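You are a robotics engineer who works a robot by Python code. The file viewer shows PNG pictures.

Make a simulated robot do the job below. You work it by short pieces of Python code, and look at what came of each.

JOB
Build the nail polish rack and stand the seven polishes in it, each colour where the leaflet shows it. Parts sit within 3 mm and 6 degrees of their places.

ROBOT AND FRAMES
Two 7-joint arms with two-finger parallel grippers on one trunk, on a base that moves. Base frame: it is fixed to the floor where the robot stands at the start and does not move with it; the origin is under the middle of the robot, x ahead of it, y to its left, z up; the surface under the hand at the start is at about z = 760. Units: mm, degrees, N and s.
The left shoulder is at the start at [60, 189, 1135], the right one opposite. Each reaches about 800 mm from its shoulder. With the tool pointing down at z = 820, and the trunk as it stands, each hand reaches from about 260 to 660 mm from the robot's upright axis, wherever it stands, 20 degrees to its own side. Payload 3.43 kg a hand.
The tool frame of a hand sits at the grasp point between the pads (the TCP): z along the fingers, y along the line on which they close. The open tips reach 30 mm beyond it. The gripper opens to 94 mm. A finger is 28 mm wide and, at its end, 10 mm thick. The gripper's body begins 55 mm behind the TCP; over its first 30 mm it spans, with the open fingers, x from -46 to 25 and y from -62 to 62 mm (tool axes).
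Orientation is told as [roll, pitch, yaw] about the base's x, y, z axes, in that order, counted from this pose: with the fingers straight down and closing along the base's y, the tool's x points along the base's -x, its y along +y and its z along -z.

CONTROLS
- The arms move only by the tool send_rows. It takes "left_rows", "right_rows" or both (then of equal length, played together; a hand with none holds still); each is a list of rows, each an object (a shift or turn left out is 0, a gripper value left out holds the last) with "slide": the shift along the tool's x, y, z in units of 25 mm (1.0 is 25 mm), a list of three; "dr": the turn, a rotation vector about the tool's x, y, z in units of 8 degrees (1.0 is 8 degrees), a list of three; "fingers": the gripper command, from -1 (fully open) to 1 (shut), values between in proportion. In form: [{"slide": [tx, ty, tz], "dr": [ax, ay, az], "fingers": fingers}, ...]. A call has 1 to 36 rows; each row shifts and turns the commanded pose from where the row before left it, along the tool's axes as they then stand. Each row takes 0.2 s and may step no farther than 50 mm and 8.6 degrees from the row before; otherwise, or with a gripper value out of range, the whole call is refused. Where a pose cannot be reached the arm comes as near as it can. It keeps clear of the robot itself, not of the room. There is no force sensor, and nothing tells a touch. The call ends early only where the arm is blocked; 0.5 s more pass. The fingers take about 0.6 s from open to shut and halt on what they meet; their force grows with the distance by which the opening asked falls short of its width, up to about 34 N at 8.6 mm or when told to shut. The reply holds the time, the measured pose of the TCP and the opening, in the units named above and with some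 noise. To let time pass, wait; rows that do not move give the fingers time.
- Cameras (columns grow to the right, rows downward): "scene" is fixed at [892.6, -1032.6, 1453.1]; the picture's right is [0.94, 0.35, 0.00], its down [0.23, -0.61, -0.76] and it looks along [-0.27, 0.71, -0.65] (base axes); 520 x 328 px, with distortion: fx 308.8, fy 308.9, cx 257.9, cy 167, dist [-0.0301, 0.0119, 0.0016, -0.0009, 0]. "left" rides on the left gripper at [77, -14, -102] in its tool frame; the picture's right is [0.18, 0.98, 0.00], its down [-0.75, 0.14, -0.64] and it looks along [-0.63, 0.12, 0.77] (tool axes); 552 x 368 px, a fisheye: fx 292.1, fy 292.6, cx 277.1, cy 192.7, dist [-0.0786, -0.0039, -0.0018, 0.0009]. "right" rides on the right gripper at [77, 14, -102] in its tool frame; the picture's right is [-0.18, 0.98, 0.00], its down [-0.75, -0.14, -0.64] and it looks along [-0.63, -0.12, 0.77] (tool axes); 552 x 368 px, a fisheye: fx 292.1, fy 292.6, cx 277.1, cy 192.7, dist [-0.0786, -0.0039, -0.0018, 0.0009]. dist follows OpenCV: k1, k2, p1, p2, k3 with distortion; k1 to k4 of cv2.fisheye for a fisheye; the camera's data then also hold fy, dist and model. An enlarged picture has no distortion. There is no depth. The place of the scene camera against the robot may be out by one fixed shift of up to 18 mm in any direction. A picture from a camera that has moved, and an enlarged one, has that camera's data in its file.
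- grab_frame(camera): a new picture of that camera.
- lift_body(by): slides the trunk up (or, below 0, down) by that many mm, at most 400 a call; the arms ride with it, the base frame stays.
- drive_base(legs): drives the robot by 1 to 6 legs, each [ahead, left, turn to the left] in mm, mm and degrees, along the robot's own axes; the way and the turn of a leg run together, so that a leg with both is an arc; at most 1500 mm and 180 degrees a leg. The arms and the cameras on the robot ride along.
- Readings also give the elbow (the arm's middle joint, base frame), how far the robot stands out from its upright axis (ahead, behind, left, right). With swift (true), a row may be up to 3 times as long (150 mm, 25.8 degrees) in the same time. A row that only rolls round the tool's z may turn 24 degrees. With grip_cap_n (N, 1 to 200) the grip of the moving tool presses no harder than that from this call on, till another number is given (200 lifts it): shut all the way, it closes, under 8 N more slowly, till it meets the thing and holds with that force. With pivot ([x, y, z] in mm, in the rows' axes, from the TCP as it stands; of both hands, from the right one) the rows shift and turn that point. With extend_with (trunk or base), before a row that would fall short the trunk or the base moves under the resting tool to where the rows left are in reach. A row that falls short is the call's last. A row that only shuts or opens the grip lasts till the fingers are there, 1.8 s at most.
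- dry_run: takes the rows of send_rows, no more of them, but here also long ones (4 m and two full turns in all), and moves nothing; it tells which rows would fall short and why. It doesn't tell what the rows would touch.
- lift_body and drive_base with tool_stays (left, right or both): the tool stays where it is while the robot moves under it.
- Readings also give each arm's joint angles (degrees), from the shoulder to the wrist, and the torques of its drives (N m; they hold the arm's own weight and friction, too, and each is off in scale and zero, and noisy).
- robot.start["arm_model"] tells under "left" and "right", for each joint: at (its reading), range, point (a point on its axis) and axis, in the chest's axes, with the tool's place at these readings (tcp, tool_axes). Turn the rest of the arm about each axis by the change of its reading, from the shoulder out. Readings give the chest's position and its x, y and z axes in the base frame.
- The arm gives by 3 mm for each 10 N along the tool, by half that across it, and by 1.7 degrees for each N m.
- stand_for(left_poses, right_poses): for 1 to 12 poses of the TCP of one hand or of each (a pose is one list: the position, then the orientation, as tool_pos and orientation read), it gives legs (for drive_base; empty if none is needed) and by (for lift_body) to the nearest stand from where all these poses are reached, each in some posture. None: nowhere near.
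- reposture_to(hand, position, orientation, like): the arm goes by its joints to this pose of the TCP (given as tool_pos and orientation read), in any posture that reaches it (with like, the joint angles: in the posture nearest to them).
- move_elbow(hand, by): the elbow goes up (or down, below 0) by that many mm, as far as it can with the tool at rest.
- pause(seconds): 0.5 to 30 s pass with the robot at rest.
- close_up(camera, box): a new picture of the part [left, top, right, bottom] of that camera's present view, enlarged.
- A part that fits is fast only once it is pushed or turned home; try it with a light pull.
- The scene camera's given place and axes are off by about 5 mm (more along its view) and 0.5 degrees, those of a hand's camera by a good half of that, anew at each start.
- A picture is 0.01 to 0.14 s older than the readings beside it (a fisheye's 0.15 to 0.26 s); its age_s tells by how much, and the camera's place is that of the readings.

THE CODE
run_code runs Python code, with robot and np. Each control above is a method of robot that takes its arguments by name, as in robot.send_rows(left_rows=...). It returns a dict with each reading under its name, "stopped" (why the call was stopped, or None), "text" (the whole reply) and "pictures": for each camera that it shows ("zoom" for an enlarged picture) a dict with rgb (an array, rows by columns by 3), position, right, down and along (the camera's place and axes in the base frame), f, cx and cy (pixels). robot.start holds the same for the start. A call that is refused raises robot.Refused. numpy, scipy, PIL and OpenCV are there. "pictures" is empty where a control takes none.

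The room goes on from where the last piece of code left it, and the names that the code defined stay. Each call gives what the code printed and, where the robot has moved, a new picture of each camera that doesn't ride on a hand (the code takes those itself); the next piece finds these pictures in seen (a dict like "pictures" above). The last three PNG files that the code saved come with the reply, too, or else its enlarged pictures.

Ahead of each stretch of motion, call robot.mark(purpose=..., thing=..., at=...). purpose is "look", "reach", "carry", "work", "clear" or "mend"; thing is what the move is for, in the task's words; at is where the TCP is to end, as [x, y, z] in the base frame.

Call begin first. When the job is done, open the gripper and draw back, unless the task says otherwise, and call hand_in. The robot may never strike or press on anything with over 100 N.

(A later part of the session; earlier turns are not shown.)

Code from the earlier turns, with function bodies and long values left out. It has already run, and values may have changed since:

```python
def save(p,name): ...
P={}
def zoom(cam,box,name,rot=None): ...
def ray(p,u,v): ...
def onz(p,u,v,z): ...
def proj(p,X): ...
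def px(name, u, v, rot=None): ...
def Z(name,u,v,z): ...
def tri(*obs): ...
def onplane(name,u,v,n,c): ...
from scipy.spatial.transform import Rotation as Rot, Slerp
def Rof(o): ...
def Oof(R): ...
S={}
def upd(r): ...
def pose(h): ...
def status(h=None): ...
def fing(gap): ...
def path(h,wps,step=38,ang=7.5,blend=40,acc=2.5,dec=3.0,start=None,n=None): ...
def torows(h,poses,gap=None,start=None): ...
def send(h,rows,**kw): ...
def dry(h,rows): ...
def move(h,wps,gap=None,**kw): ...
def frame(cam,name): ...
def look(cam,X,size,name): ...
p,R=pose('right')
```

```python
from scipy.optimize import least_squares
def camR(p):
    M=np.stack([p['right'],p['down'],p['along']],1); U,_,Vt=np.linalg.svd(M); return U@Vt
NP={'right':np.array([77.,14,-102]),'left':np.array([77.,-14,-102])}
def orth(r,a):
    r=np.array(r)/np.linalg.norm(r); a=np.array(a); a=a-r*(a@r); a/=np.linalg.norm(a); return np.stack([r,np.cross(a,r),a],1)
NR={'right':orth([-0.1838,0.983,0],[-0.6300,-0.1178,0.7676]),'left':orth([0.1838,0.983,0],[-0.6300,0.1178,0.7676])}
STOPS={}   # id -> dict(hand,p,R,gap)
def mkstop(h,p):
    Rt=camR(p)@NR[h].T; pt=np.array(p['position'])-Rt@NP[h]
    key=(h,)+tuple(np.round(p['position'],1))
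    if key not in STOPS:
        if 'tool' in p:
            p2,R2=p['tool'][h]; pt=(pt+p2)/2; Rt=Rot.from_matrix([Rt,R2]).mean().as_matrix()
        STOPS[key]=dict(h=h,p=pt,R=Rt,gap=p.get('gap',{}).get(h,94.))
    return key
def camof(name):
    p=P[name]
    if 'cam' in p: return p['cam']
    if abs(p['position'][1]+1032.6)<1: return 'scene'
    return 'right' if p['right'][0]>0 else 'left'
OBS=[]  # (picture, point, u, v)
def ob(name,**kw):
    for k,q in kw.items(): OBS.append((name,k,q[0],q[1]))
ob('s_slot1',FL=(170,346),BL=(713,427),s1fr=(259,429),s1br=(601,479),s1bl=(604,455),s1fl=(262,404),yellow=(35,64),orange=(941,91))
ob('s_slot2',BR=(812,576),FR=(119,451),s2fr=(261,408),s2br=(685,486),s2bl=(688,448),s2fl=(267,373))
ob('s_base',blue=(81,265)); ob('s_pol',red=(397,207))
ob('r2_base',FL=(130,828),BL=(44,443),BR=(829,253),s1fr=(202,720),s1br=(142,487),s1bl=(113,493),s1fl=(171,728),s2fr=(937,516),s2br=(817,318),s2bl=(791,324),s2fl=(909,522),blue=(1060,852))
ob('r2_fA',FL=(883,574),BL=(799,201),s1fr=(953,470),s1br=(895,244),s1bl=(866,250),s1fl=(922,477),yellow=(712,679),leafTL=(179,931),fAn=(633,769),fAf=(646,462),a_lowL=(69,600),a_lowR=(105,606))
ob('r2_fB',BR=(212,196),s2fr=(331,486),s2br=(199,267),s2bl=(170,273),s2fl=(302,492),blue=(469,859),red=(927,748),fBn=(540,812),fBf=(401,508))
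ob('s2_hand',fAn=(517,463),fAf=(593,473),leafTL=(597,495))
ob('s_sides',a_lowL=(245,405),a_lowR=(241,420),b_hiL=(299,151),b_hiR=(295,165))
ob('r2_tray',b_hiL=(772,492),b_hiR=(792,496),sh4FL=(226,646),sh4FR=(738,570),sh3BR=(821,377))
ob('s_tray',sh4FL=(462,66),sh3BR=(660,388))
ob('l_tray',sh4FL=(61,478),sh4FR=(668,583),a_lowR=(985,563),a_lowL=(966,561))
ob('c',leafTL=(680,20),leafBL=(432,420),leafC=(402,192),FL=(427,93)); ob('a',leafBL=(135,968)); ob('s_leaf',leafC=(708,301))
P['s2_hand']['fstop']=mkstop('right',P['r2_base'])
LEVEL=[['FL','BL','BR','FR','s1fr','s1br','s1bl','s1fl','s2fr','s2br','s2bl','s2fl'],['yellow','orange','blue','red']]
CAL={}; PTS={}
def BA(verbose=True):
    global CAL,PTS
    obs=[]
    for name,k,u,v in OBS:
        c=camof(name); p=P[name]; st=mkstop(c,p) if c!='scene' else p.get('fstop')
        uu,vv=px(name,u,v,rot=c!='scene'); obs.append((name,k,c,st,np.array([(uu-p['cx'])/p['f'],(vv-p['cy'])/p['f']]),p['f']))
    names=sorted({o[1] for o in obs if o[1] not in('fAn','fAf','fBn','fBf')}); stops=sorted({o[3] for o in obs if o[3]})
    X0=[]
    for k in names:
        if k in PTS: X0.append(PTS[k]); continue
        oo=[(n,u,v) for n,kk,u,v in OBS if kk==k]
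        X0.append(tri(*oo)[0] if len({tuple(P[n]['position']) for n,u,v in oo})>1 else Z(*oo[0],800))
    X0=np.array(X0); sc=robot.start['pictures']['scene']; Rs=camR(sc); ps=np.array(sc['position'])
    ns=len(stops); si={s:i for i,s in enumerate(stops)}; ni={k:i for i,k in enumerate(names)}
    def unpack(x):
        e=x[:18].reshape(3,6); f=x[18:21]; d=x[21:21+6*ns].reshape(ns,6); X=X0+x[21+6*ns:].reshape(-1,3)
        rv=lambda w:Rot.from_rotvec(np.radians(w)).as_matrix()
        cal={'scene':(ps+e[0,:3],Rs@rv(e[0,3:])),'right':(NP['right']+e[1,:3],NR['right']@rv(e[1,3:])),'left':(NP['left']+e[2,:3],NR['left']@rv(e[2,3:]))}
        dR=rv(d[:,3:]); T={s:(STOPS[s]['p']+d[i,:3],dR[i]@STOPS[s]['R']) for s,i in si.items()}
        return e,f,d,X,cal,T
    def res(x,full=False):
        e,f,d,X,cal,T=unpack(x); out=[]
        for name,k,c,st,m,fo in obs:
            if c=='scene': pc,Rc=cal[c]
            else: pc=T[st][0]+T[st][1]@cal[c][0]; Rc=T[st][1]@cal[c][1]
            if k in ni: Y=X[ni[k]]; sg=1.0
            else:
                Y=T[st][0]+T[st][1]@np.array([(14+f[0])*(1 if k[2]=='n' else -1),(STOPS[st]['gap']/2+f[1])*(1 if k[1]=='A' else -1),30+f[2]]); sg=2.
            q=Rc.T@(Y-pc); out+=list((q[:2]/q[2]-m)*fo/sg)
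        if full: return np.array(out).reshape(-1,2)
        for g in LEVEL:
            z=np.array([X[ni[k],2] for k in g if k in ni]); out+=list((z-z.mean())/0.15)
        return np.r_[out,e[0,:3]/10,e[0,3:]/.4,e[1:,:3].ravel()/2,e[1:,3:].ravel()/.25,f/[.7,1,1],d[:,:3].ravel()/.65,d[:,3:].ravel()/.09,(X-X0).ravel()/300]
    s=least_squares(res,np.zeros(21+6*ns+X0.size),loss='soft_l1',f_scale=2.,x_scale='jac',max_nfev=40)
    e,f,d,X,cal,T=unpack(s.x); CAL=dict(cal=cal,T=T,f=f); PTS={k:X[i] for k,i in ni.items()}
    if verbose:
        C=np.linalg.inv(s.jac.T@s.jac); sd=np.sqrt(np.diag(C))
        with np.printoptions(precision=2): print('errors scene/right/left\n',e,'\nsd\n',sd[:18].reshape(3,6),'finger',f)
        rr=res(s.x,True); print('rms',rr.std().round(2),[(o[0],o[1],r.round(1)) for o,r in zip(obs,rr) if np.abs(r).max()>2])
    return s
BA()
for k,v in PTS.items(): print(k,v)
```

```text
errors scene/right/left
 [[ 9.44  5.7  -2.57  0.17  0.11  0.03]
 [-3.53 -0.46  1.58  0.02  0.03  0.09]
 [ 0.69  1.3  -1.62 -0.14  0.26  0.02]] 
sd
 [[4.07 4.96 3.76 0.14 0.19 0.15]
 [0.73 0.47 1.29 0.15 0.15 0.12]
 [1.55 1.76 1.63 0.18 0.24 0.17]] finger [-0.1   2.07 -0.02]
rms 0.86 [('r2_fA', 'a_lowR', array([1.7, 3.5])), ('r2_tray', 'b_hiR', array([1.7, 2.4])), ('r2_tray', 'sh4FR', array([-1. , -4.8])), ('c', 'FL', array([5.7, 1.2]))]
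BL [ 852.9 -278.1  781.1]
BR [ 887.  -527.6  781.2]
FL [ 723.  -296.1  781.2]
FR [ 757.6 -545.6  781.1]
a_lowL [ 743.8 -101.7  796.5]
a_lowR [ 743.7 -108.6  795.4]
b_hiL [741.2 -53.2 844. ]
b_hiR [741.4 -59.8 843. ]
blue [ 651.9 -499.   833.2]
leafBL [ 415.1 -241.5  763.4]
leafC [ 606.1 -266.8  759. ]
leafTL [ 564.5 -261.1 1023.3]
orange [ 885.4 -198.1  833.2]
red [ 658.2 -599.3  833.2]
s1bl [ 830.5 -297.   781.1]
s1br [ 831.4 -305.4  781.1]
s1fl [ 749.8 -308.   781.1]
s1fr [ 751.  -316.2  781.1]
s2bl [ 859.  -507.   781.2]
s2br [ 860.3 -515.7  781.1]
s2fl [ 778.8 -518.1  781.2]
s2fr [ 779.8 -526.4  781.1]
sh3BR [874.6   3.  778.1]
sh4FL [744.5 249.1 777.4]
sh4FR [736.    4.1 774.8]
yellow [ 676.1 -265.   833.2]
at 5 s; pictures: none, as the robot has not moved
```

```python
def dbox(X,lo,hi): return np.linalg.norm(np.maximum(0,np.maximum(np.array(lo)-X,X-np.array(hi))),axis=-1)
_a,_b,_c,_d=np.array([415,-241,762.]),np.array([564,-261,1023.]),np.array([503,-683,1023.]),np.array([357,-663,762.])
LEAF=np.array([(1-s)*((1-t)*_a+t*_b)+s*((1-t)*_d+t*_c) for s in np.linspace(0,1,60) for t in np.linspace(0,1,40)])
from scipy.spatial import cKDTree
LT=cKDTree(LEAF)
def shoulder(h):
    x,y,t=S['robot x, y, heading']; t=np.radians(t); s=1 if h=='left' else -1
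    return np.array([x+59*np.cos(t)-s*189*np.sin(t),y+59*np.sin(t)+s*189*np.cos(t),S['chest position'][2]])
def armsph(h,p,R,slope=None):
    sp=[((0,y,z),16) for y in(-50,0,50) for z in(15,-10,-35)]+[((x,y,z),26) for x in(0,-22) for y in(-38,0,38) for z in(-78,-100)]+[((77,14 if h=='right' else -14,-110),26),((0,0,-135),42),((0,0,-170),42),((0,0,-205),52)]
    X=[p+R@np.array(c,float) for c,r in sp]; rr=[r for c,r in sp]
    w=p-205*R[:,2]; sh=shoulder(h); d=w-sh; d[2]=0; D=np.linalg.norm(d); d/=D
    # flattest forearm slope allowed by joint 6 and by the upper arm's length
    ok=[]
    for s in np.radians(np.arange(-10,90,1.)):
        f=d*np.cos(s)-np.array([0,0,np.sin(s)]); n=d*np.sin(s)+np.array([0,0,np.cos(s)]); el=w-270*f-35*n
        if np.degrees(np.arccos(np.clip(f@R[:,2],-1,1)))<=55 and 230<np.linalg.norm(el-sh)<=321: ok.append(s)
    if not ok: return np.array(X),np.array(rr),None
    s=ok[0] if slope=='min' else ok[-1] if slope is None else np.radians(slope)
    f=d*np.cos(s)-np.array([0,0,np.sin(s)])
    for t in range(30,280,30): X.append(w-t*f); rr.append(50)
    return np.array(X),np.array(rr),(round(np.degrees(ok[0])),round(np.degrees(ok[-1])))
def clear(h,poses,slope=None,every=False):
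    out=[]
    for p,R in poses:
        X,rr,sl=armsph(h,p,R,slope)
        out.append((round((dbox(X,[685,-290,1214],[945,650,1260])-rr).min()),round((LT.query(X)[0]-rr).min()),round((938-X[:,0]-rr).min()),sl))
        if every: print(p,out[-1])
    print('min clearance: wall shelf',min(o[0] for o in out),'leaflet',min(o[1] for o in out),'wall',min(o[2] for o in out),'slopes',[o[3] for o in out][::max(1,len(out)//6)],out[-1][3])
wps=[([622,-275,1065],[0,-10,1]),([690,-160,965],[0,-22,3]),([772,-103,908],[0,-25,4])]
ps=path('right',wps,blend=60); clear('right',ps,every=True); print(dry('right',torows('right',ps)))
```

```text
[ 574.4 -354.4 1086. ] (72, 35, 314, (35, 44))
[ 585.5 -335.8 1081.1] (63, 34, 308, (33, 45))
[ 604.  -305.  1072.3] (54, 38, 294, (29, 47))
[ 621.7 -275.4 1058.9] (46, 49, 281, (30, 51))
[ 638.1 -247.8 1040.6] (40, 62, 269, (35, 56))
[ 653.3 -222.  1018.9] (35, 70, 257, (40, 61))
[ 668.5 -196.5  996.7] (32, 66, 245, (45, 66))
[ 686.1 -172.2  975.1] (35, 75, 228, (50, 70))
[ 707.5 -150.1  954.6] (25, 96, 206, (52, 72))
[ 732.4 -130.5  935.5] (12, 122, 181, (52, 71))
[ 754.4 -115.2  920.2] (-1, 143, 158, (52, 70))
[ 767.6 -106.1  911.1] (-7, 152, 145, (51, 69))
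[ 772. -103.  908.] (-10, 155, 140, (50, 69))
min clearance: wall shelf -10 leaflet 34 wall 140 slopes [(35, 44), (29, 47), (35, 56), (45, 66), (52, 72), (52, 70), (50, 69)] (50, 69)
every row is in reach
at 5 s; pictures: scene
```

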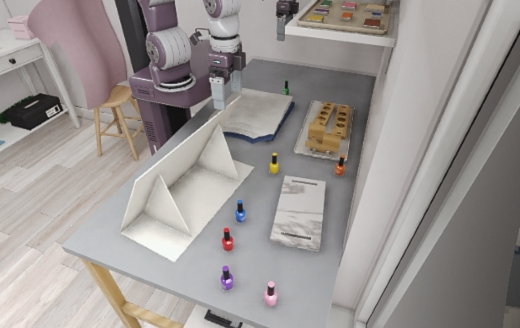

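```python
def look(cam,X,size,name):
    p=robot.grab_frame(camera=cam)['pictures'][cam]
    u,v=proj(p,X)[0]; d=np.linalg.norm(np.array(X,float)-p['position']); w=size/d*p['f']/2
    H,W=p['rgb'].shape[:2]; hh=w if cam!='scene' else w*H/W
    box=[max(0,u-w),max(0,v-hh),min(W,u+w),min(H,v+hh)]
    q=zoom(cam,[float(round(b)) for b in box],name); q['tool']={h:pose(h) for h in('left','right')}; q['cam']=cam; q['gap']={h:S[h+'_finger_gap'] for h in('left','right')}
    return q
wps=[([630,-270,1062],[0,-14,1]),([695,-160,965],[0,-29,3]),([752,-104,905],[0,-35,4])]
ps=path('right',wps,blend=60); clear('right',ps)
robot.mark(purpose='reach',thing='first side piece',at=[752,-104,905])
move('right',wps,gap=44,blend=60)
look('right',[790,-90,815],190,'r3_sides')
look('scene',[680,-130,1020],620,'s3_arm')
frame('right','right3');
```

```text
min clearance: wall shelf 23 leaflet 34 wall 158 slopes [(35, 44), (28, 48), (35, 56), (46, 68), (56, 77), (60, 80), (61, 80)] (61, 80)
t 8.5 stopped None base [277.2, -70.7, 0.0] chest [276.9, -70.0, 1136.0]
right [752.6, -102.5, 906.5] [0.0, -34.6, 3.8] gap 44.3 q [-26.2, -3.7, 86.9, 62.3, -81.9, 12.7, 100.5] elbow [473.7, -190.8, 1279.4] tau [0.24, -8.96, -9.81, -4.58, -0.18, 0.06, -0.05]
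at 9 s; pictures: scene, r3_sides.png, s3_arm.png, right3.png
```

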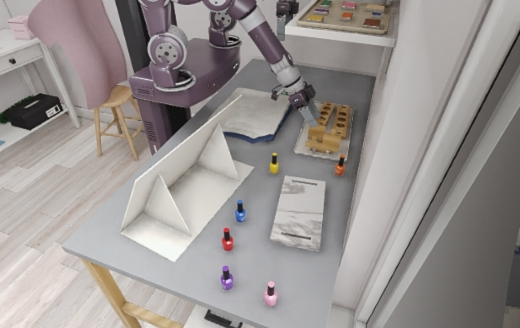

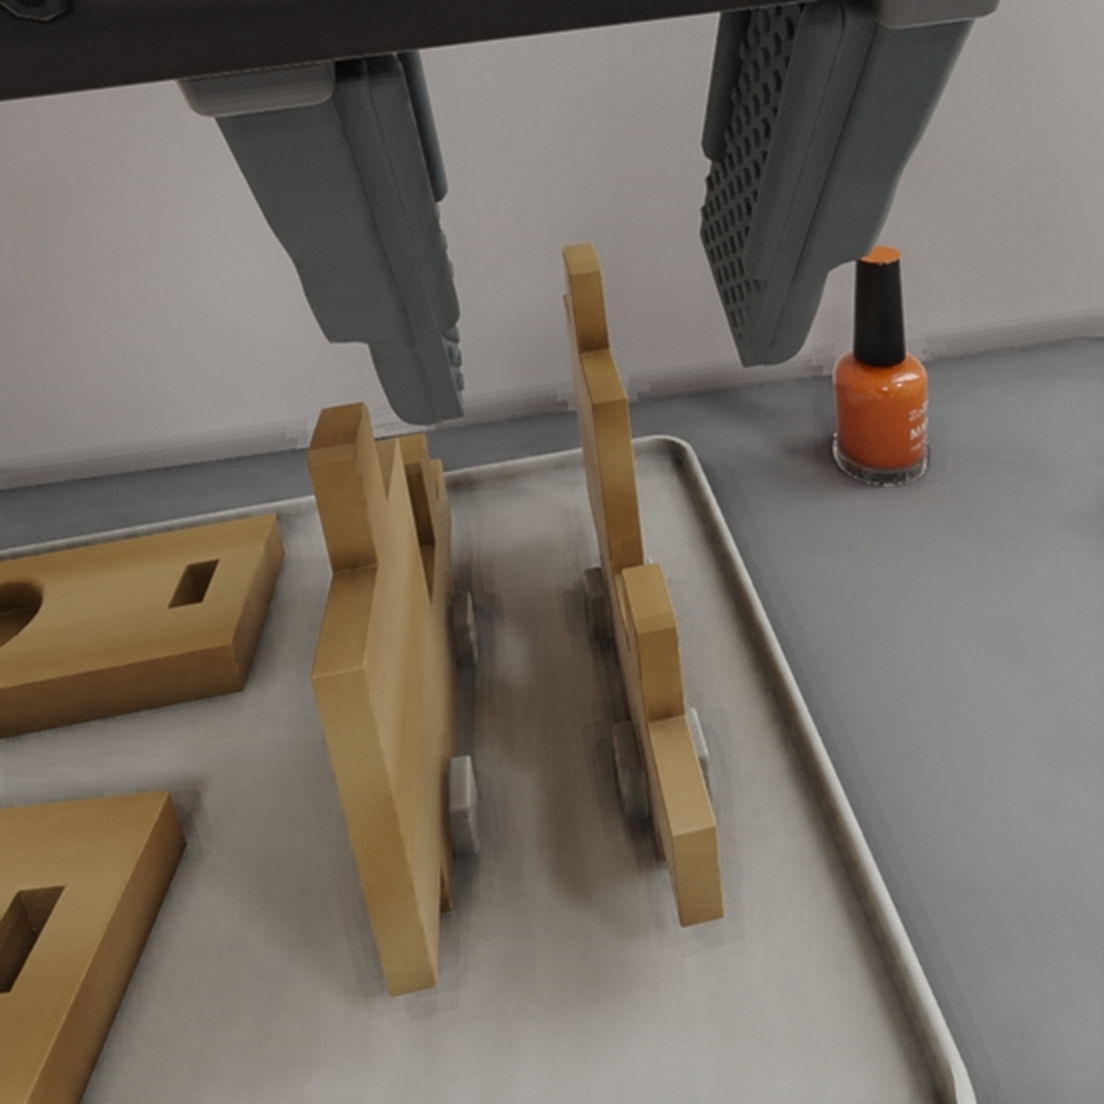

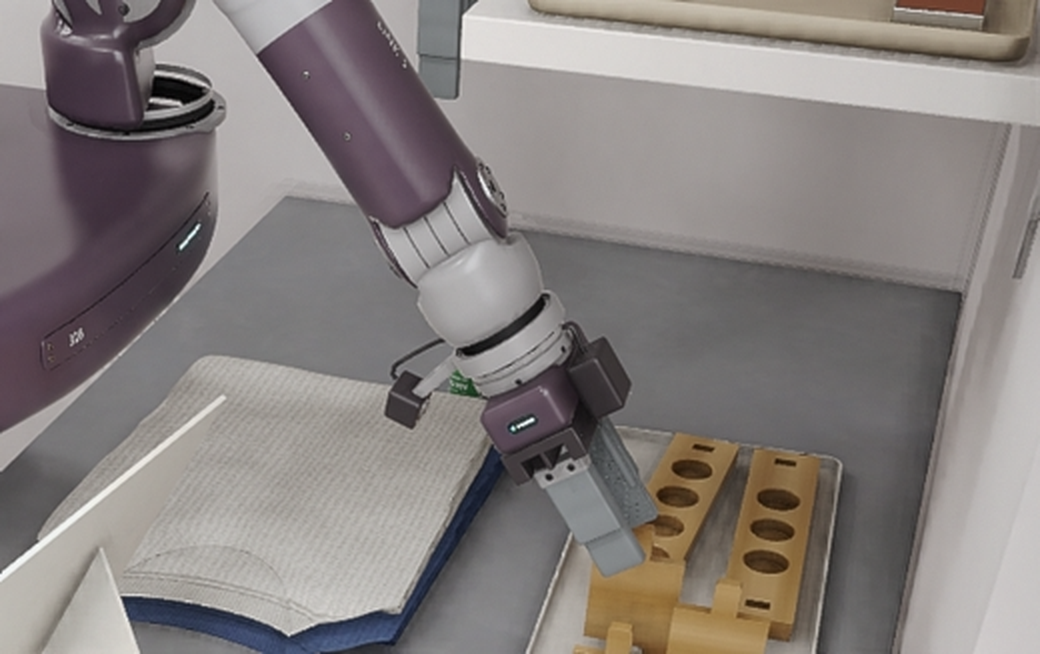

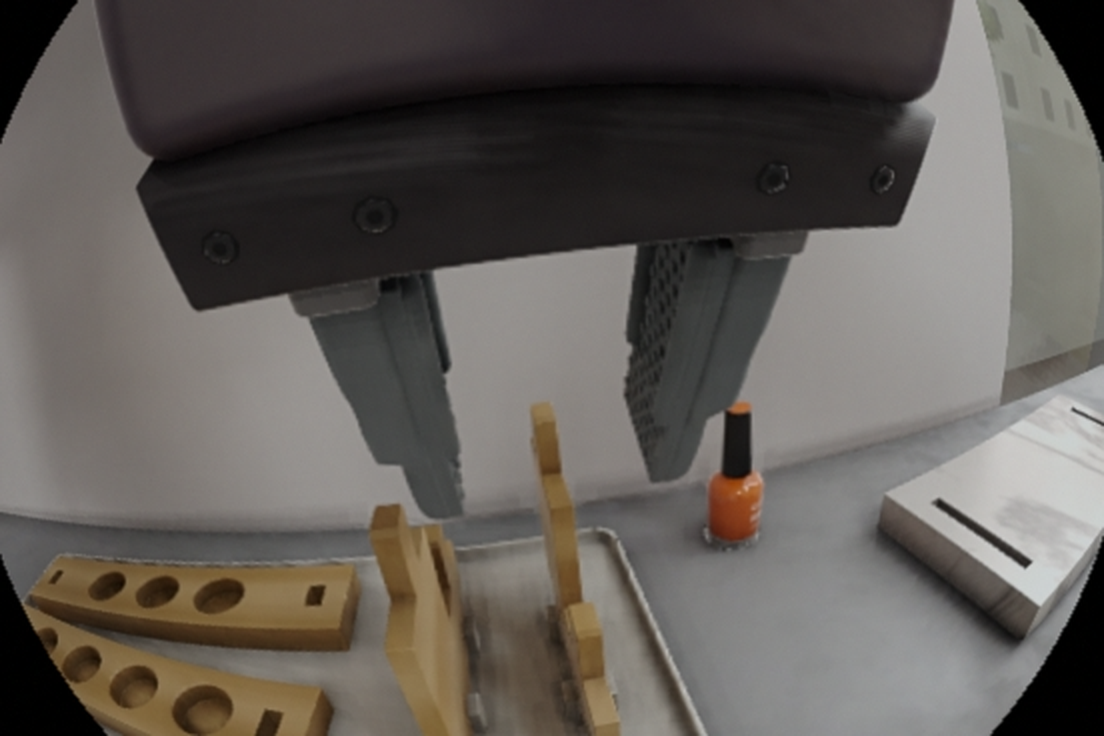

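```python
look('right',[790,-305,781],170,'r3_slot')
look('right',[800,90,780],200,'r3_shelves')
look('scene',[770,-100,880],200,'s3_hand');
```

```text
at 9 s; pictures: r3_slot.png, r3_shelves.png, s3_hand.png
```

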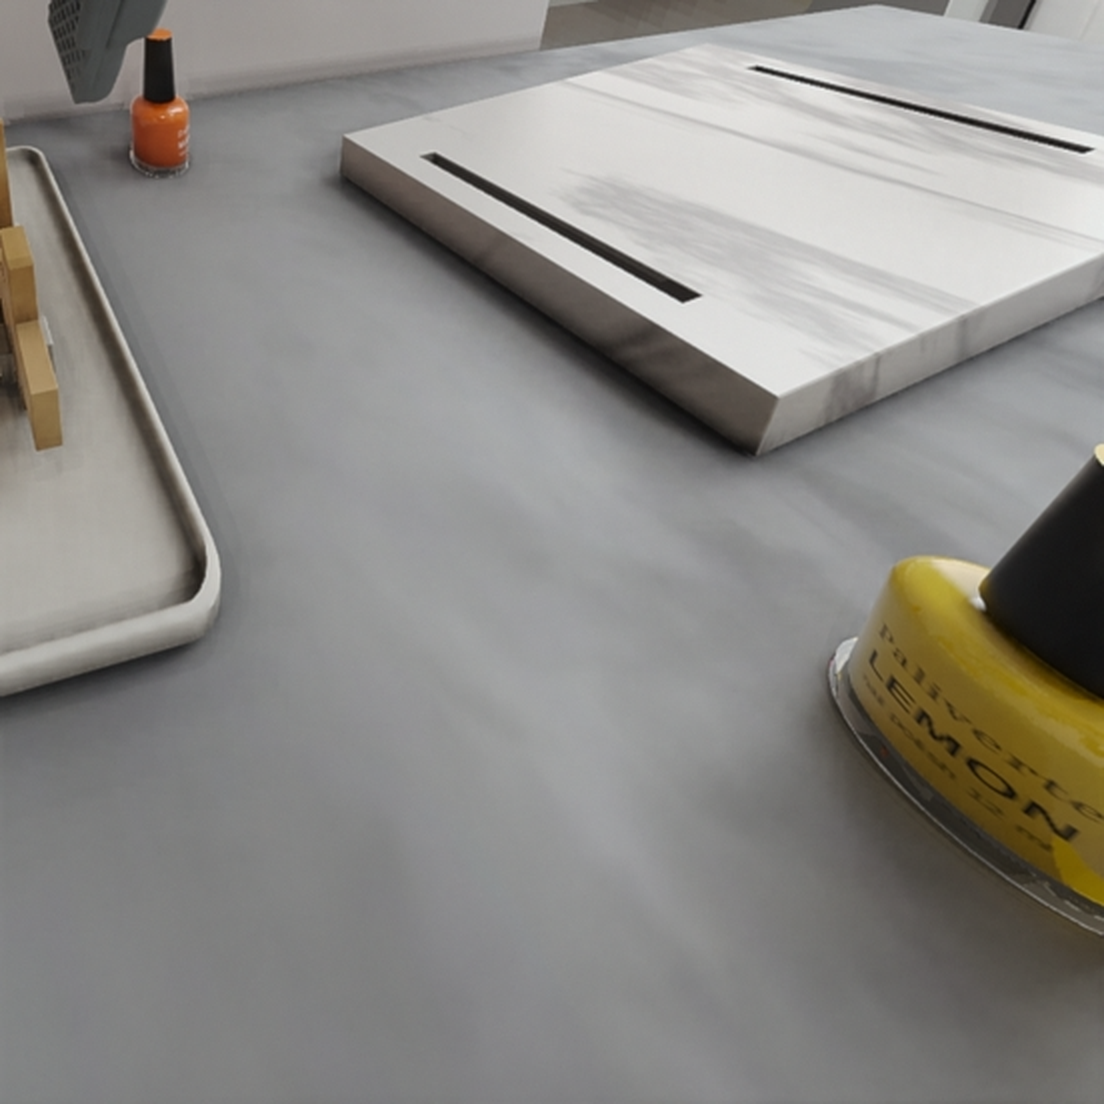

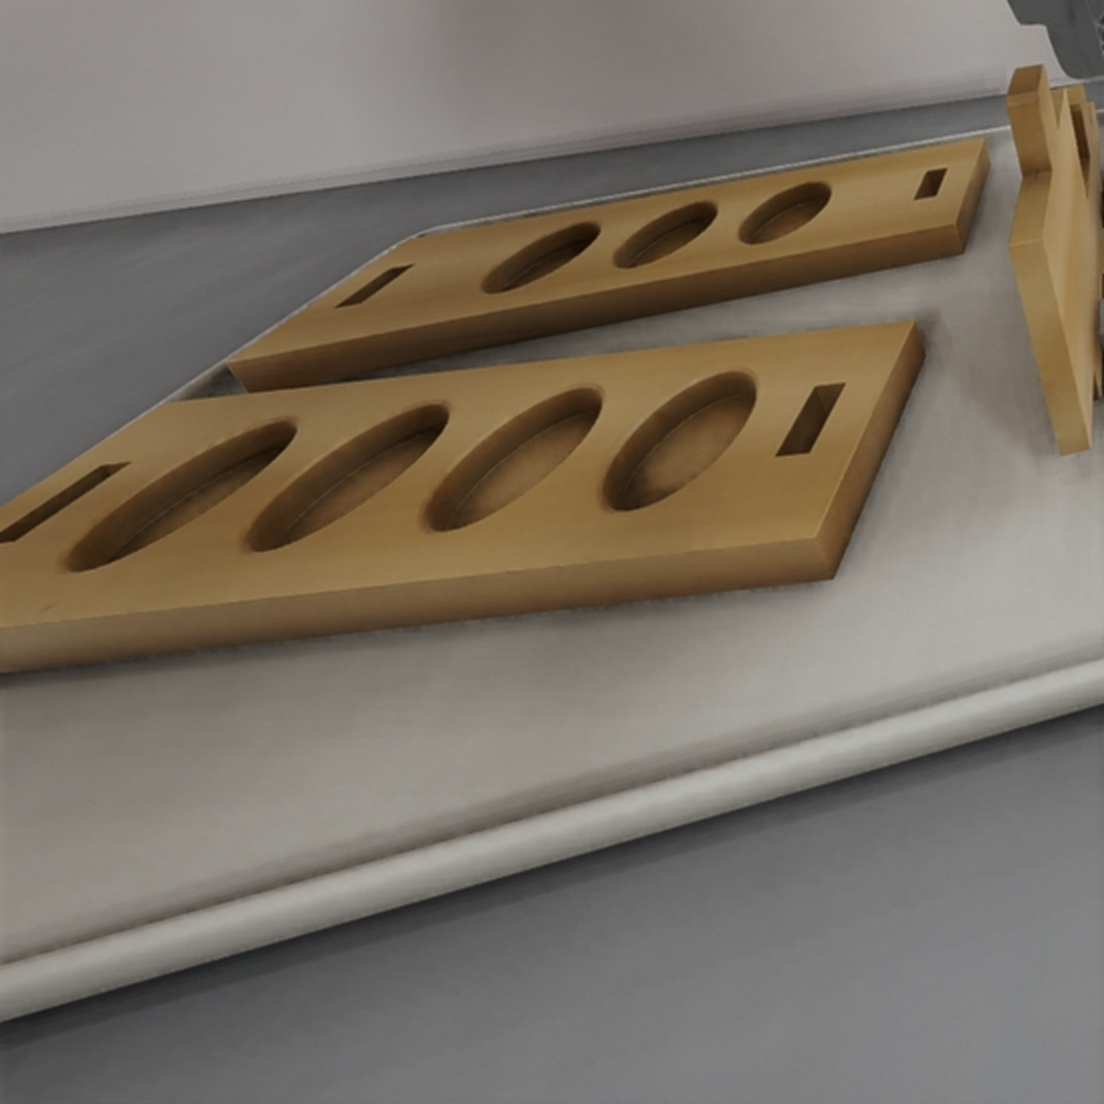

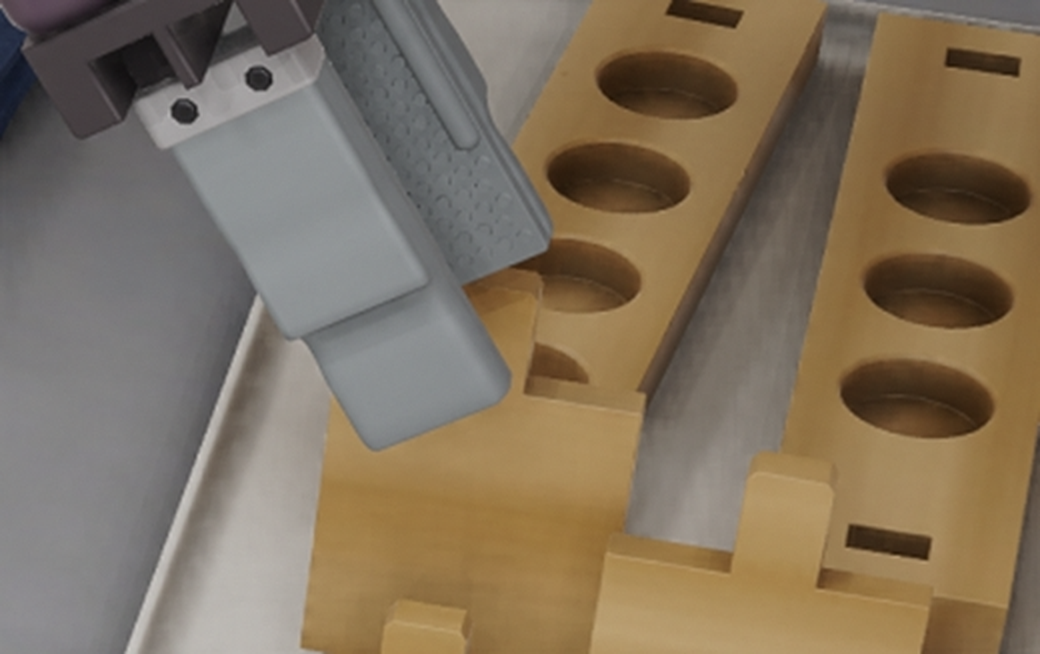

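```python
OBS[:]=[o for o in OBS if (o[0],o[1]) not in [('r2_fA','a_lowR'),('r2_tray','b_hiR'),('r2_tray','sh4FR'),('c','FL')]]
ob('r3_sides',a_lowL=(672,836),a_lowR=(716,826),a_botR=(723,917),a_hiR=(627,398),a_hiL=(594,404),a_htR=(609,349),a_ltR=(685,714),b_hiL=(313,680),b_hiR=(364,668),b_botR=(436,987),b_htR=(377,565),fAn=(463,417),fBn=(745,366),fBf=(700,233),orange=(879,255),sh3BR=(276,513),sh3FR=(231,645),sh4BR=(168,791),sh3hBR=(218,559),sh3hFR=(202,602),sh3hFL=(168,608))
ob('s_sides',a_botR=(232,488),a_hiR=(502,309),a_hiL=(506,293),a_htR=(596,323),a_ltR=(322,434),b_botR=(267,381),b_htR=(374,176),sh3hBR=(750,313),sh3hFR=(685,305),sh3hFL=(687,287))
ob('r3_slot',FL=(779,396),BL=(343,136),s1fl=(683,303),s1fr=(703,295),s1bl=(419,157),s1br=(436,152),FLbot=(757,456))
ob('r2_fA',FLbot=(895,611))
ob('r3_shelves',sh3FL=(226,361),sh3BR=(983,138),sh3FR=(955,223),sh4BR=(915,320),sh4FR=(816,538),sh4FRbot=(833,578),sh3FRbot=(963,254))
ob('r2_tray',sh3FL=(325,528)); ob('s_tray',sh3FL=(595,93),sh3BL=(707,102),sh4BL=(570,85)); ob('r2_tray',sh3BL=(381,452),sh4BL=(306,550))
ob('l_tray',sh4BR=(686,490),sh4FRbot=(662,609))
ob('s3_hand',fAf=(548,249)); P['s3_hand']['fstop']=mkstop('right',P['r3_sides'])
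LEVEL+= [['sh3FL','sh3BL','sh3BR','sh3FR','sh4FL','sh4FR','sh4BL','sh4BR','sh3hBR','sh3hFR','sh3hFL'],['a_hiR','a_hiL','a_htR','b_hiL','b_hiR','b_htR'],['a_lowL','a_lowR','a_ltR'],['a_botR','b_botR']]
BA()
for k,v in PTS.items(): print(k,v)
```

```text
errors scene/right/left
 [[ 6.73 13.55 -6.37  0.16  0.06 -0.04]
 [-5.   -1.09  4.09  0.03  0.18 -0.  ]
 [ 1.14  1.09 -1.79 -0.13  0.01 -0.07]] 
sd
 [[2.52 2.32 2.45 0.1  0.13 0.11]
 [0.45 0.34 0.96 0.11 0.11 0.09]
 [1.44 1.61 1.55 0.16 0.17 0.16]] finger [-0.38  1.07 -0.13]
rms 0.39 [('s_tray', 'sh3BL', array([0.2, 2.1]))]
BL [ 849.6 -277.5  783.5]
BR [ 883.8 -524.3  783.6]
FL [ 721.4 -295.6  783.6]
FLbot [ 721.3 -295.6  762.7]
FR [ 755.7 -542.5  783.6]
a_botR [ 741.9 -111.   778.1]
a_hiL [ 801.1 -100.4  845.5]
a_hiR [ 801.6 -107.8  845.5]
a_htR [ 824.4 -106.1  845.6]
a_lowL [ 741.3 -103.7  799.5]
a_lowR [ 741.8 -111.   799.5]
a_ltR [ 762.9 -109.9  799.5]
b_botR [738.9 -61.2 778.1]
b_hiL [738.3 -54.  845.5]
b_hiR [738.9 -61.2 845.5]
b_htR [759.7 -59.8 845.6]
blue [ 651.2 -496.5  835.4]
leafBL [ 413.4 -241.8  767.8]
leafC [ 605.  -268.2  762.5]
leafTL [ 564.  -262.6 1024.4]
orange [ 881.8 -198.5  835.4]
red [ 657.7 -595.5  835.4]
s1bl [ 827.5 -296.3  783.5]
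s1br [ 828.3 -304.7  783.6]
s1fl [ 747.7 -307.5  783.6]
s1fr [ 748.9 -315.7  783.5]
s2bl [ 856.1 -503.9  783.6]
s2br [ 857.4 -512.6  783.5]
s2fl [ 776.7 -515.1  783.6]
s2fr [ 777.8 -523.3  783.5]
sh3BL [857.3 244.9 779.9]
sh3BR [871.    1.4 779.9]
sh3FL [806.1 240.9 779.9]
sh3FR [819.5  -1.5 779.9]
sh3FRbot [781.8 -21.  802.2]
sh3hBR [854.   13.6 779.9]
sh3hFL [836.   20.7 779.9]
sh3hFR [836.8  11.9 779.9]
sh4BL [793.4 242.5 779.9]
sh4BR [781.2  -0.9 779.9]
sh4FL [741.4 244.4 779.9]
sh4FR [729.4   1.1 779.9]
sh4FRbot [729.7   1.6 764.9]
yellow [ 674.6 -265.3  835.4]
at 9 s; pictures: none, as the robot has not moved
```

```python
OBS[:]=[o for o in OBS if o[1]!='sh3FRbot']
EST={}
def est(h):
    return EST[h] if h in EST else pose(h)
def setest(name):
    h=camof(name); EST[h]=CAL['T'][mkstop(h,P[name])]
LOG=[]
def go(h,wps,gap=None,chk=True,extra=None,w=0.35,**kw):
    st=est(h); ps=path(h,wps,start=st,**kw); rows=torows(h,ps,gap,start=st)
    if chk:
        t=dry(h,rows)
        if 'every row' not in t: raise RuntimeError(t)
    r=send(h,rows+(extra or [])); p,R=pose(h); q,Q=ps[-1]
    dr=Rot.from_matrix(R@Q.T).as_rotvec()
    with np.printoptions(precision=2): print('reading - aim',p-q,np.degrees(dr),'rows',len(rows))
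    EST[h]=(q+w*(p-q),Rot.from_rotvec(dr*w).as_matrix()@Q) if not r['stopped'] else (p,R)
    status(h); print('forearm slope',round(sum(S[h+'_joint angles'][1:4])-90,1)); return r
def armclear(h):
    p,R=pose(h); X,rr,_=armsph(h,p,R,sum(S[h+'_joint angles'][1:4])-90); rr=np.where(rr==50,44,rr)
    print('now: wall shelf',round((dbox(X,[688,-285,1214],[945,650,1260])-rr).min()),'leaflet',round((LT.query(X)[0]-rr).min()))
setest('r3_sides'); print(EST['right'][0],Oof(EST['right'][1]))
G1=np.array([813.3,-103.4,824]); O1=[0,-30,3.5]
robot.mark(purpose='reach',thing='first side piece',at=G1.tolist())
go('right',[(G1-Rof(O1)[:,2]*40,O1),(G1,O1)],gap=30,step=25); armclear('right')
look('right',G1,110,'r4_a'); look('scene',G1,200,'s4_a');
```

```text
[ 752.3 -102.1  906.1] [ -0.  -34.7   3.8]
reading - aim [-0.4 -1.4  1.6] [-0.06 -0.4   0.25] rows 7
t 10.4 stopped None base [277.2, -70.7, 0.0] chest [277.2, -70.0, 1136.0]
right [812.9, -104.8, 825.6] [-0.1, -30.4, 3.8] gap 30.1 q [-21.5, 29.6, 69.0, 50.1, -76.9, 9.2, 92.1] elbow [551.2, -175.1, 1215.8] tau [-0.13, -12.17, -9.42, -4.02, -0.04, 0.05, -0.06]
forearm slope 58.7
now: wall shelf 42 leaflet 130
at 10 s; pictures: scene, r4_a.png, s4_a.png
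```

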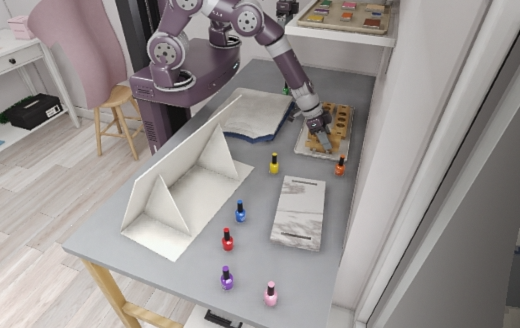

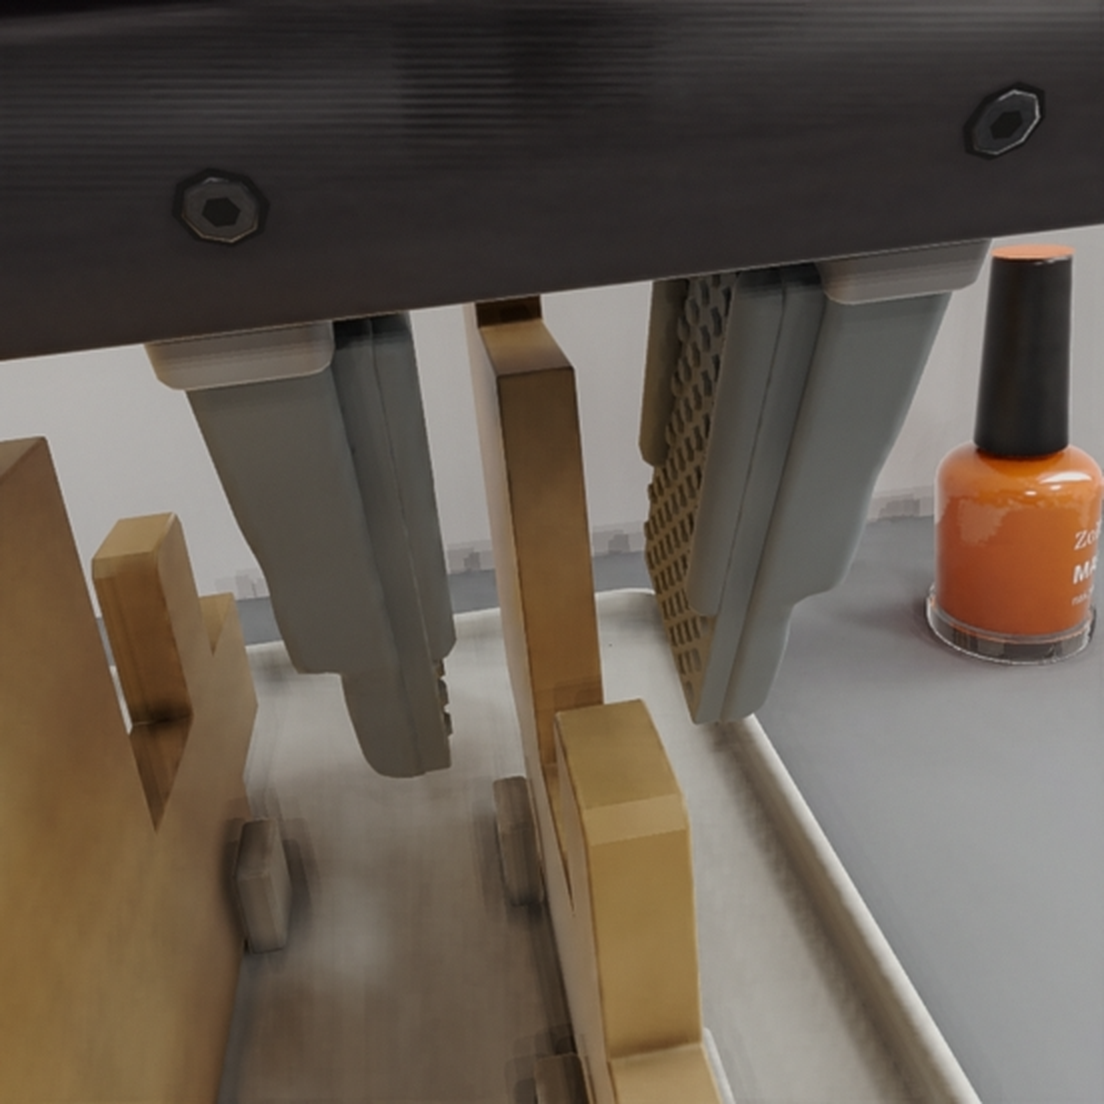

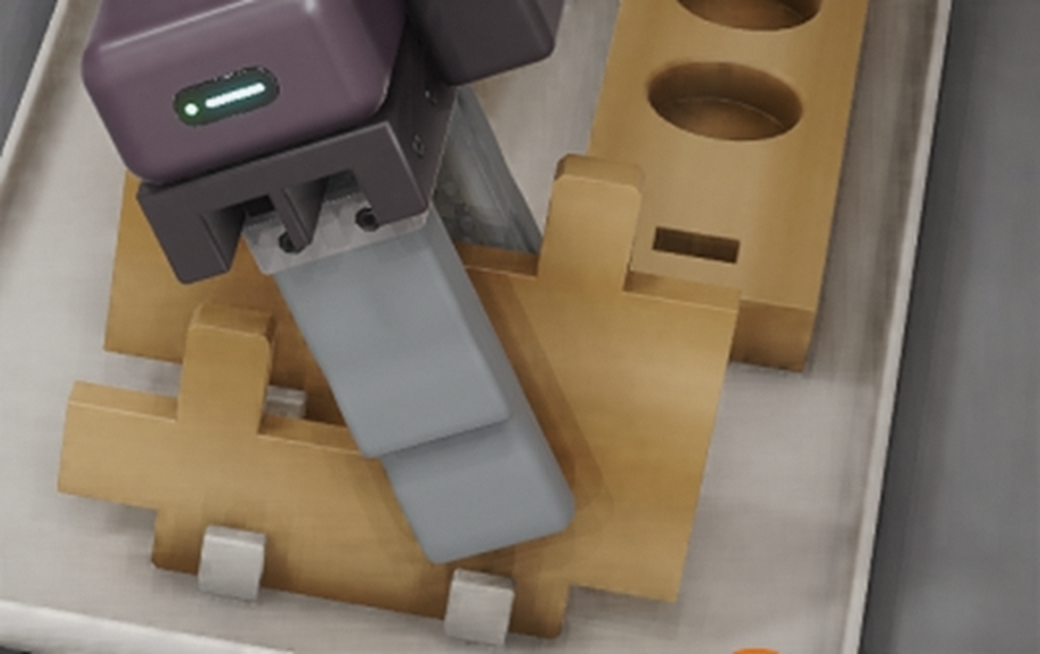

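```python
ob('r4_a',a_hiL=(498,376),a_hiR=(573,367),a_htR=(542,318),a_ltR=(701,1043),fAn=(451,767),fBn=(696,724),orange=(1033,252))
BA(); setest('r4_a'); p,R=EST['right']; print(p,Oof(R))
with np.printoptions(precision=2):
    for k in ['a_hiL','a_hiR','a_htR','a_ltR','a_lowL','a_lowR','a_botR']: print(k,PTS[k],R.T@(PTS[k]-p))
```

```text
errors scene/right/left
 [[ 6.43 14.52 -6.2   0.16  0.07 -0.07]
 [-5.01 -1.16  4.04  0.02  0.21  0.01]
 [ 1.12  1.17 -2.1  -0.16  0.01 -0.08]] 
sd
 [[2.46 2.06 2.36 0.1  0.13 0.11]
 [0.41 0.32 0.95 0.11 0.1  0.09]
 [1.43 1.62 1.57 0.16 0.17 0.16]] finger [-0.37  1.05 -0.25]
rms 0.39 [('s_tray', 'sh3BL', array([0.3, 2.1]))]
[ 813.1 -104.6  824.8] [ -0.1 -30.4   3.8]
a_hiL [ 801.04 -100.07  846.31] [ -0.76   5.34 -24.5 ]
a_hiR [ 801.48 -107.5   846.29] [ -0.71  -2.11 -24.5 ]
a_htR [ 824.36 -106.16  846.42] [-20.54  -2.27 -13.01]
a_ltR [ 762.93 -109.58  800.26] [55.89 -1.61 -4.35]
a_lowL [ 741.33 -103.46  800.21] [ 74.15   5.91 -15.01]
a_lowR [ 741.84 -110.76  800.22] [ 74.13  -1.41 -15.  ]
a_botR [ 741.89 -110.73  778.86] [84.9  -1.36  3.45]
at 10 s; pictures: none, as the robot has not moved
```

```python
def shift_rows(h,v,n=1,gap=None):
    p,R=est(h); rows=[{'slide':[float(x) for x in R.T@np.array(v,float)/25/n]} for i in range(n)]
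    if gap is not None:
        for r in rows: r['fingers']=fing(gap)
    EST[h]=(p+np.array(v,float),R); return rows
rows=shift_rows('right',R@[0,1.7,0],1,gap=16)+[{'fingers':1.0}]
send('right',rows); status('right')
assert 3<S['right_finger_gap']<9
s1c=np.mean([PTS[k] for k in('s1fl','s1fr','s1bl','s1br')],0); s2c=np.mean([PTS[k] for k in('s2fl','s2fr','s2bl','s2br')],0)
YAW=np.degrees(np.arctan2((s2c-s1c)[0],-(s2c-s1c)[1])); U=np.array([np.cos(np.radians(YAW)),np.sin(np.radians(YAW)),0]); V=np.array([-U[1],U[0],0])
print(s1c,s2c,YAW)
p,R=est('right'); T1=s1c+12*U+[0,0,46+14+9]; OT=[0,-30.4,YAW+0.3]
wps=[(p+[0,0,32],R),([797,-200,862],[0,-30.4,6]),(T1+[0,0,6],OT),(T1,OT)]
clear('right',path('right',wps,start=est('right'),blend=15),slope=60)
robot.mark(purpose='carry',thing='first side piece',at=(T1-[0,0,23]).tolist())
go('right',wps,blend=[14,40,6],step=28,acc=4); armclear('right')
look('right',T1-[10,0,30],130,'r5_a'); look('scene',T1-[12,0,40],190,'s5_a');
```

```text
t 11.0 stopped None base [277.2, -70.7, 0.0] chest [277.2, -69.9, 1136.0]
right [812.2, -102.3, 825.7] [-0.1, -30.3, 3.9] gap 11.6 q [-21.7, 30.0, 68.4, 50.3, -76.5, 9.3, 92.0] elbow [549.4, -174.4, 1214.1] tau [0.16, -12.67, -9.03, -4.18, -0.11, -0.07, -0.01]
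Traceback (most recent call last):
  File "code24", line 9, in <module>
    assert 3<S['right_finger_gap']<9
           ^^^^^^^^^^^^^^^^^^^^^^^^^
AssertionError
at 11 s; pictures: scene
```

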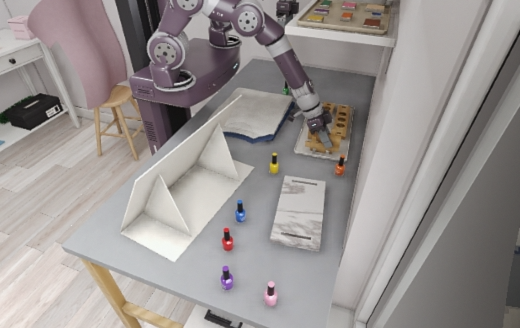

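```python
look('right',G1,110,'r4_b');
```

```text
at 11 s; pictures: r4_b.png
```

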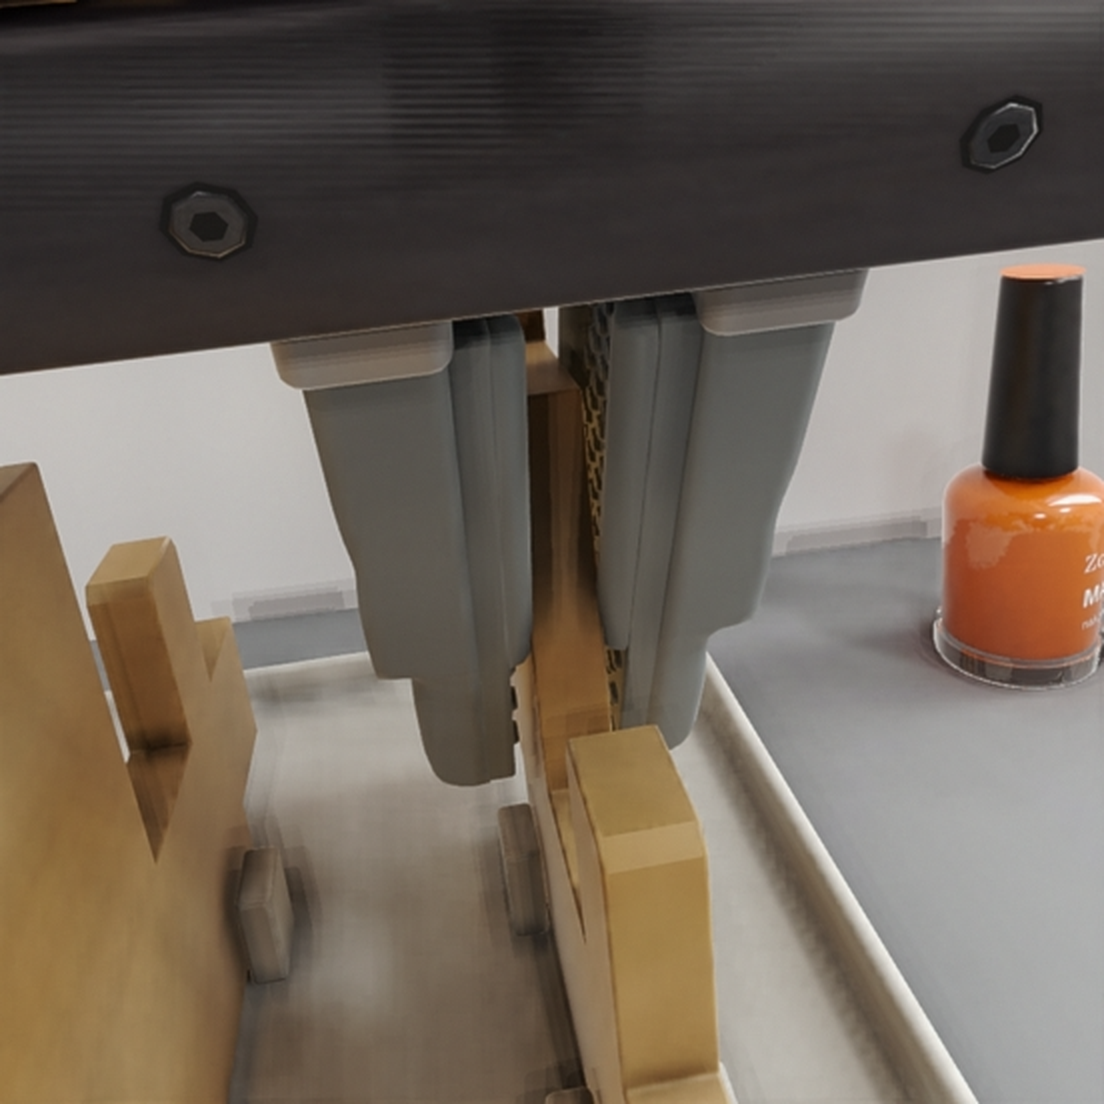

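```python
s1c=np.mean([PTS[k] for k in('s1fl','s1fr','s1bl','s1br')],0); s2c=np.mean([PTS[k] for k in('s2fl','s2fr','s2bl','s2br')],0)
YAW=np.degrees(np.arctan2((s2c-s1c)[0],-(s2c-s1c)[1])); U=np.array([np.cos(np.radians(YAW)),np.sin(np.radians(YAW)),0]); V=np.array([-U[1],U[0],0])
print(s1c,s2c,YAW)
p,R=est('right'); T1=s1c+12*U+[0,0,46+14+9]; OT=[0,-30.4,YAW+0.3]
wps=[(p+[0,0,32],R),([797,-200,862],[0,-30.4,6]),(T1+[0,0,6],OT),(T1,OT)]
clear('right',path('right',wps,start=est('right'),blend=15),slope=60)
robot.mark(purpose='carry',thing='first side piece',at=(T1-[0,0,23]).tolist())
go('right',wps,blend=[14,40,6],step=28,acc=4); armclear('right')
look('right',T1-[25,0,40],130,'r5_a'); look('scene',T1-[12,0,40],190,'s5_a');
```

```text
[ 788.1 -305.6  784.3] [ 817.1 -513.1  784.3] 7.9372316225159985
min clearance: wall shelf 16 leaflet 71 wall 98 slopes [(55, 74), (54, 72), (57, 75), (60, 78), (61, 79), (61, 79), (61, 79), (60, 79), (61, 79)] (61, 79)
reading - aim [-0.62  3.98  2.4 ] [ 1.92 -0.04  0.38] rows 12
t 14.0 stopped None base [277.2, -70.6, 0.0] chest [275.4, -67.6, 1134.2]
right [799.4, -300.0, 855.7] [2.2, -30.7, 7.5] gap 11.7 q [10.2, 15.8, 75.0, 59.6, -93.8, -11.0, 78.7] elbow [533.8, -292.4, 1250.6] tau [5.67, -10.11, -8.21, -4.67, -0.16, 3.33, -0.37]
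forearm slope 60.4
now: wall shelf 42 leaflet 82
at 14 s; pictures: scene, r5_a.png, s5_a.png
```

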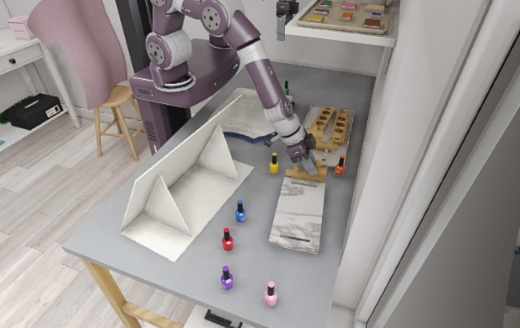

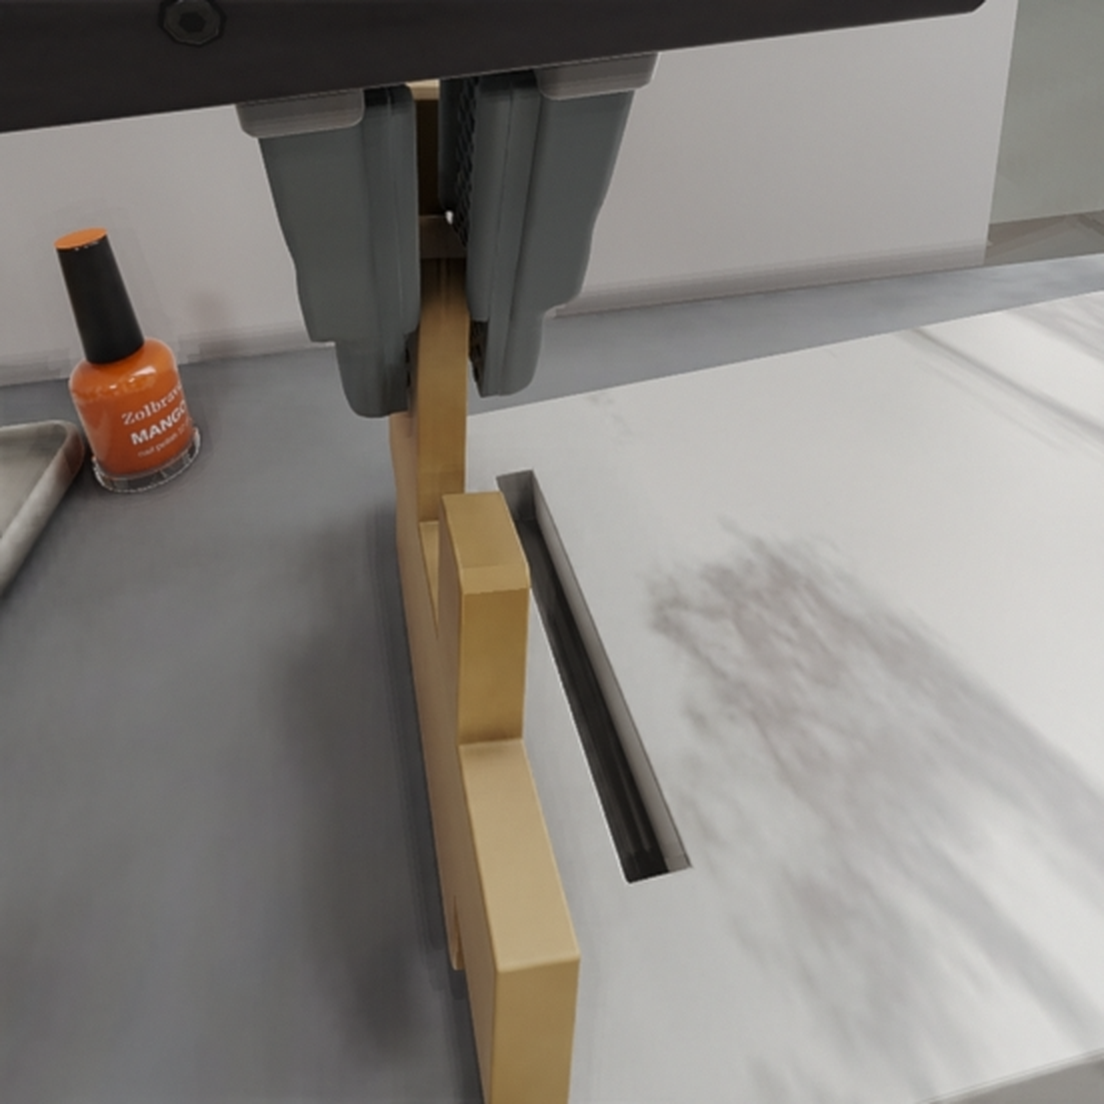

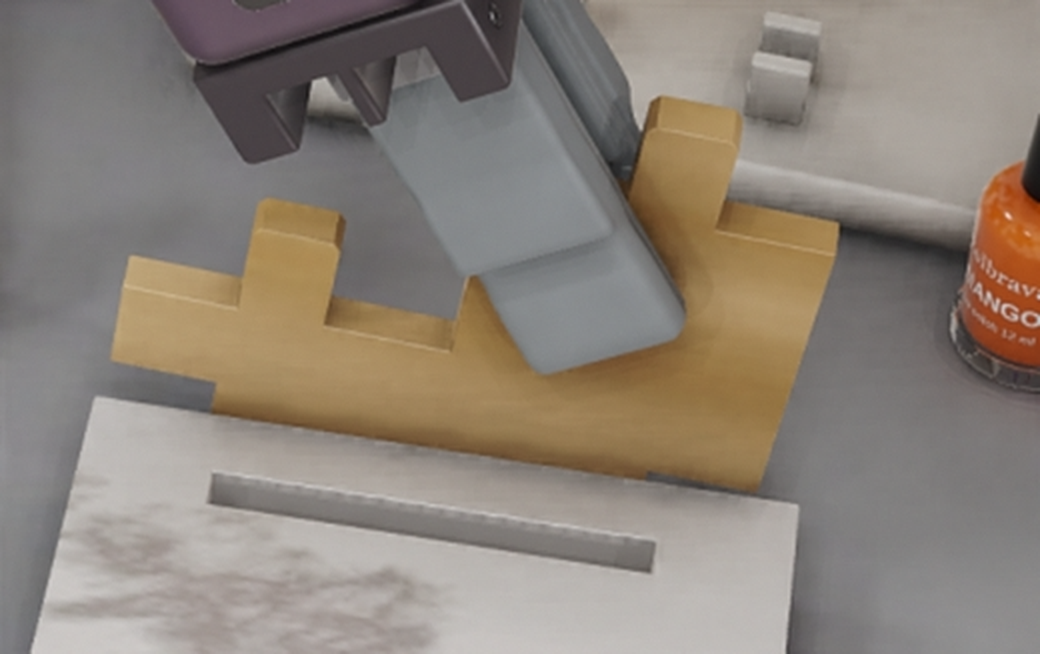

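```python
zoom('scene',[285,95,375,165],'s5_tray'); zoom('scene',[245,165,355,255],'s5_base'); frame('right','right5');
```

```text
at 14 s; pictures: s5_tray.png, s5_base.png, right5.png
```

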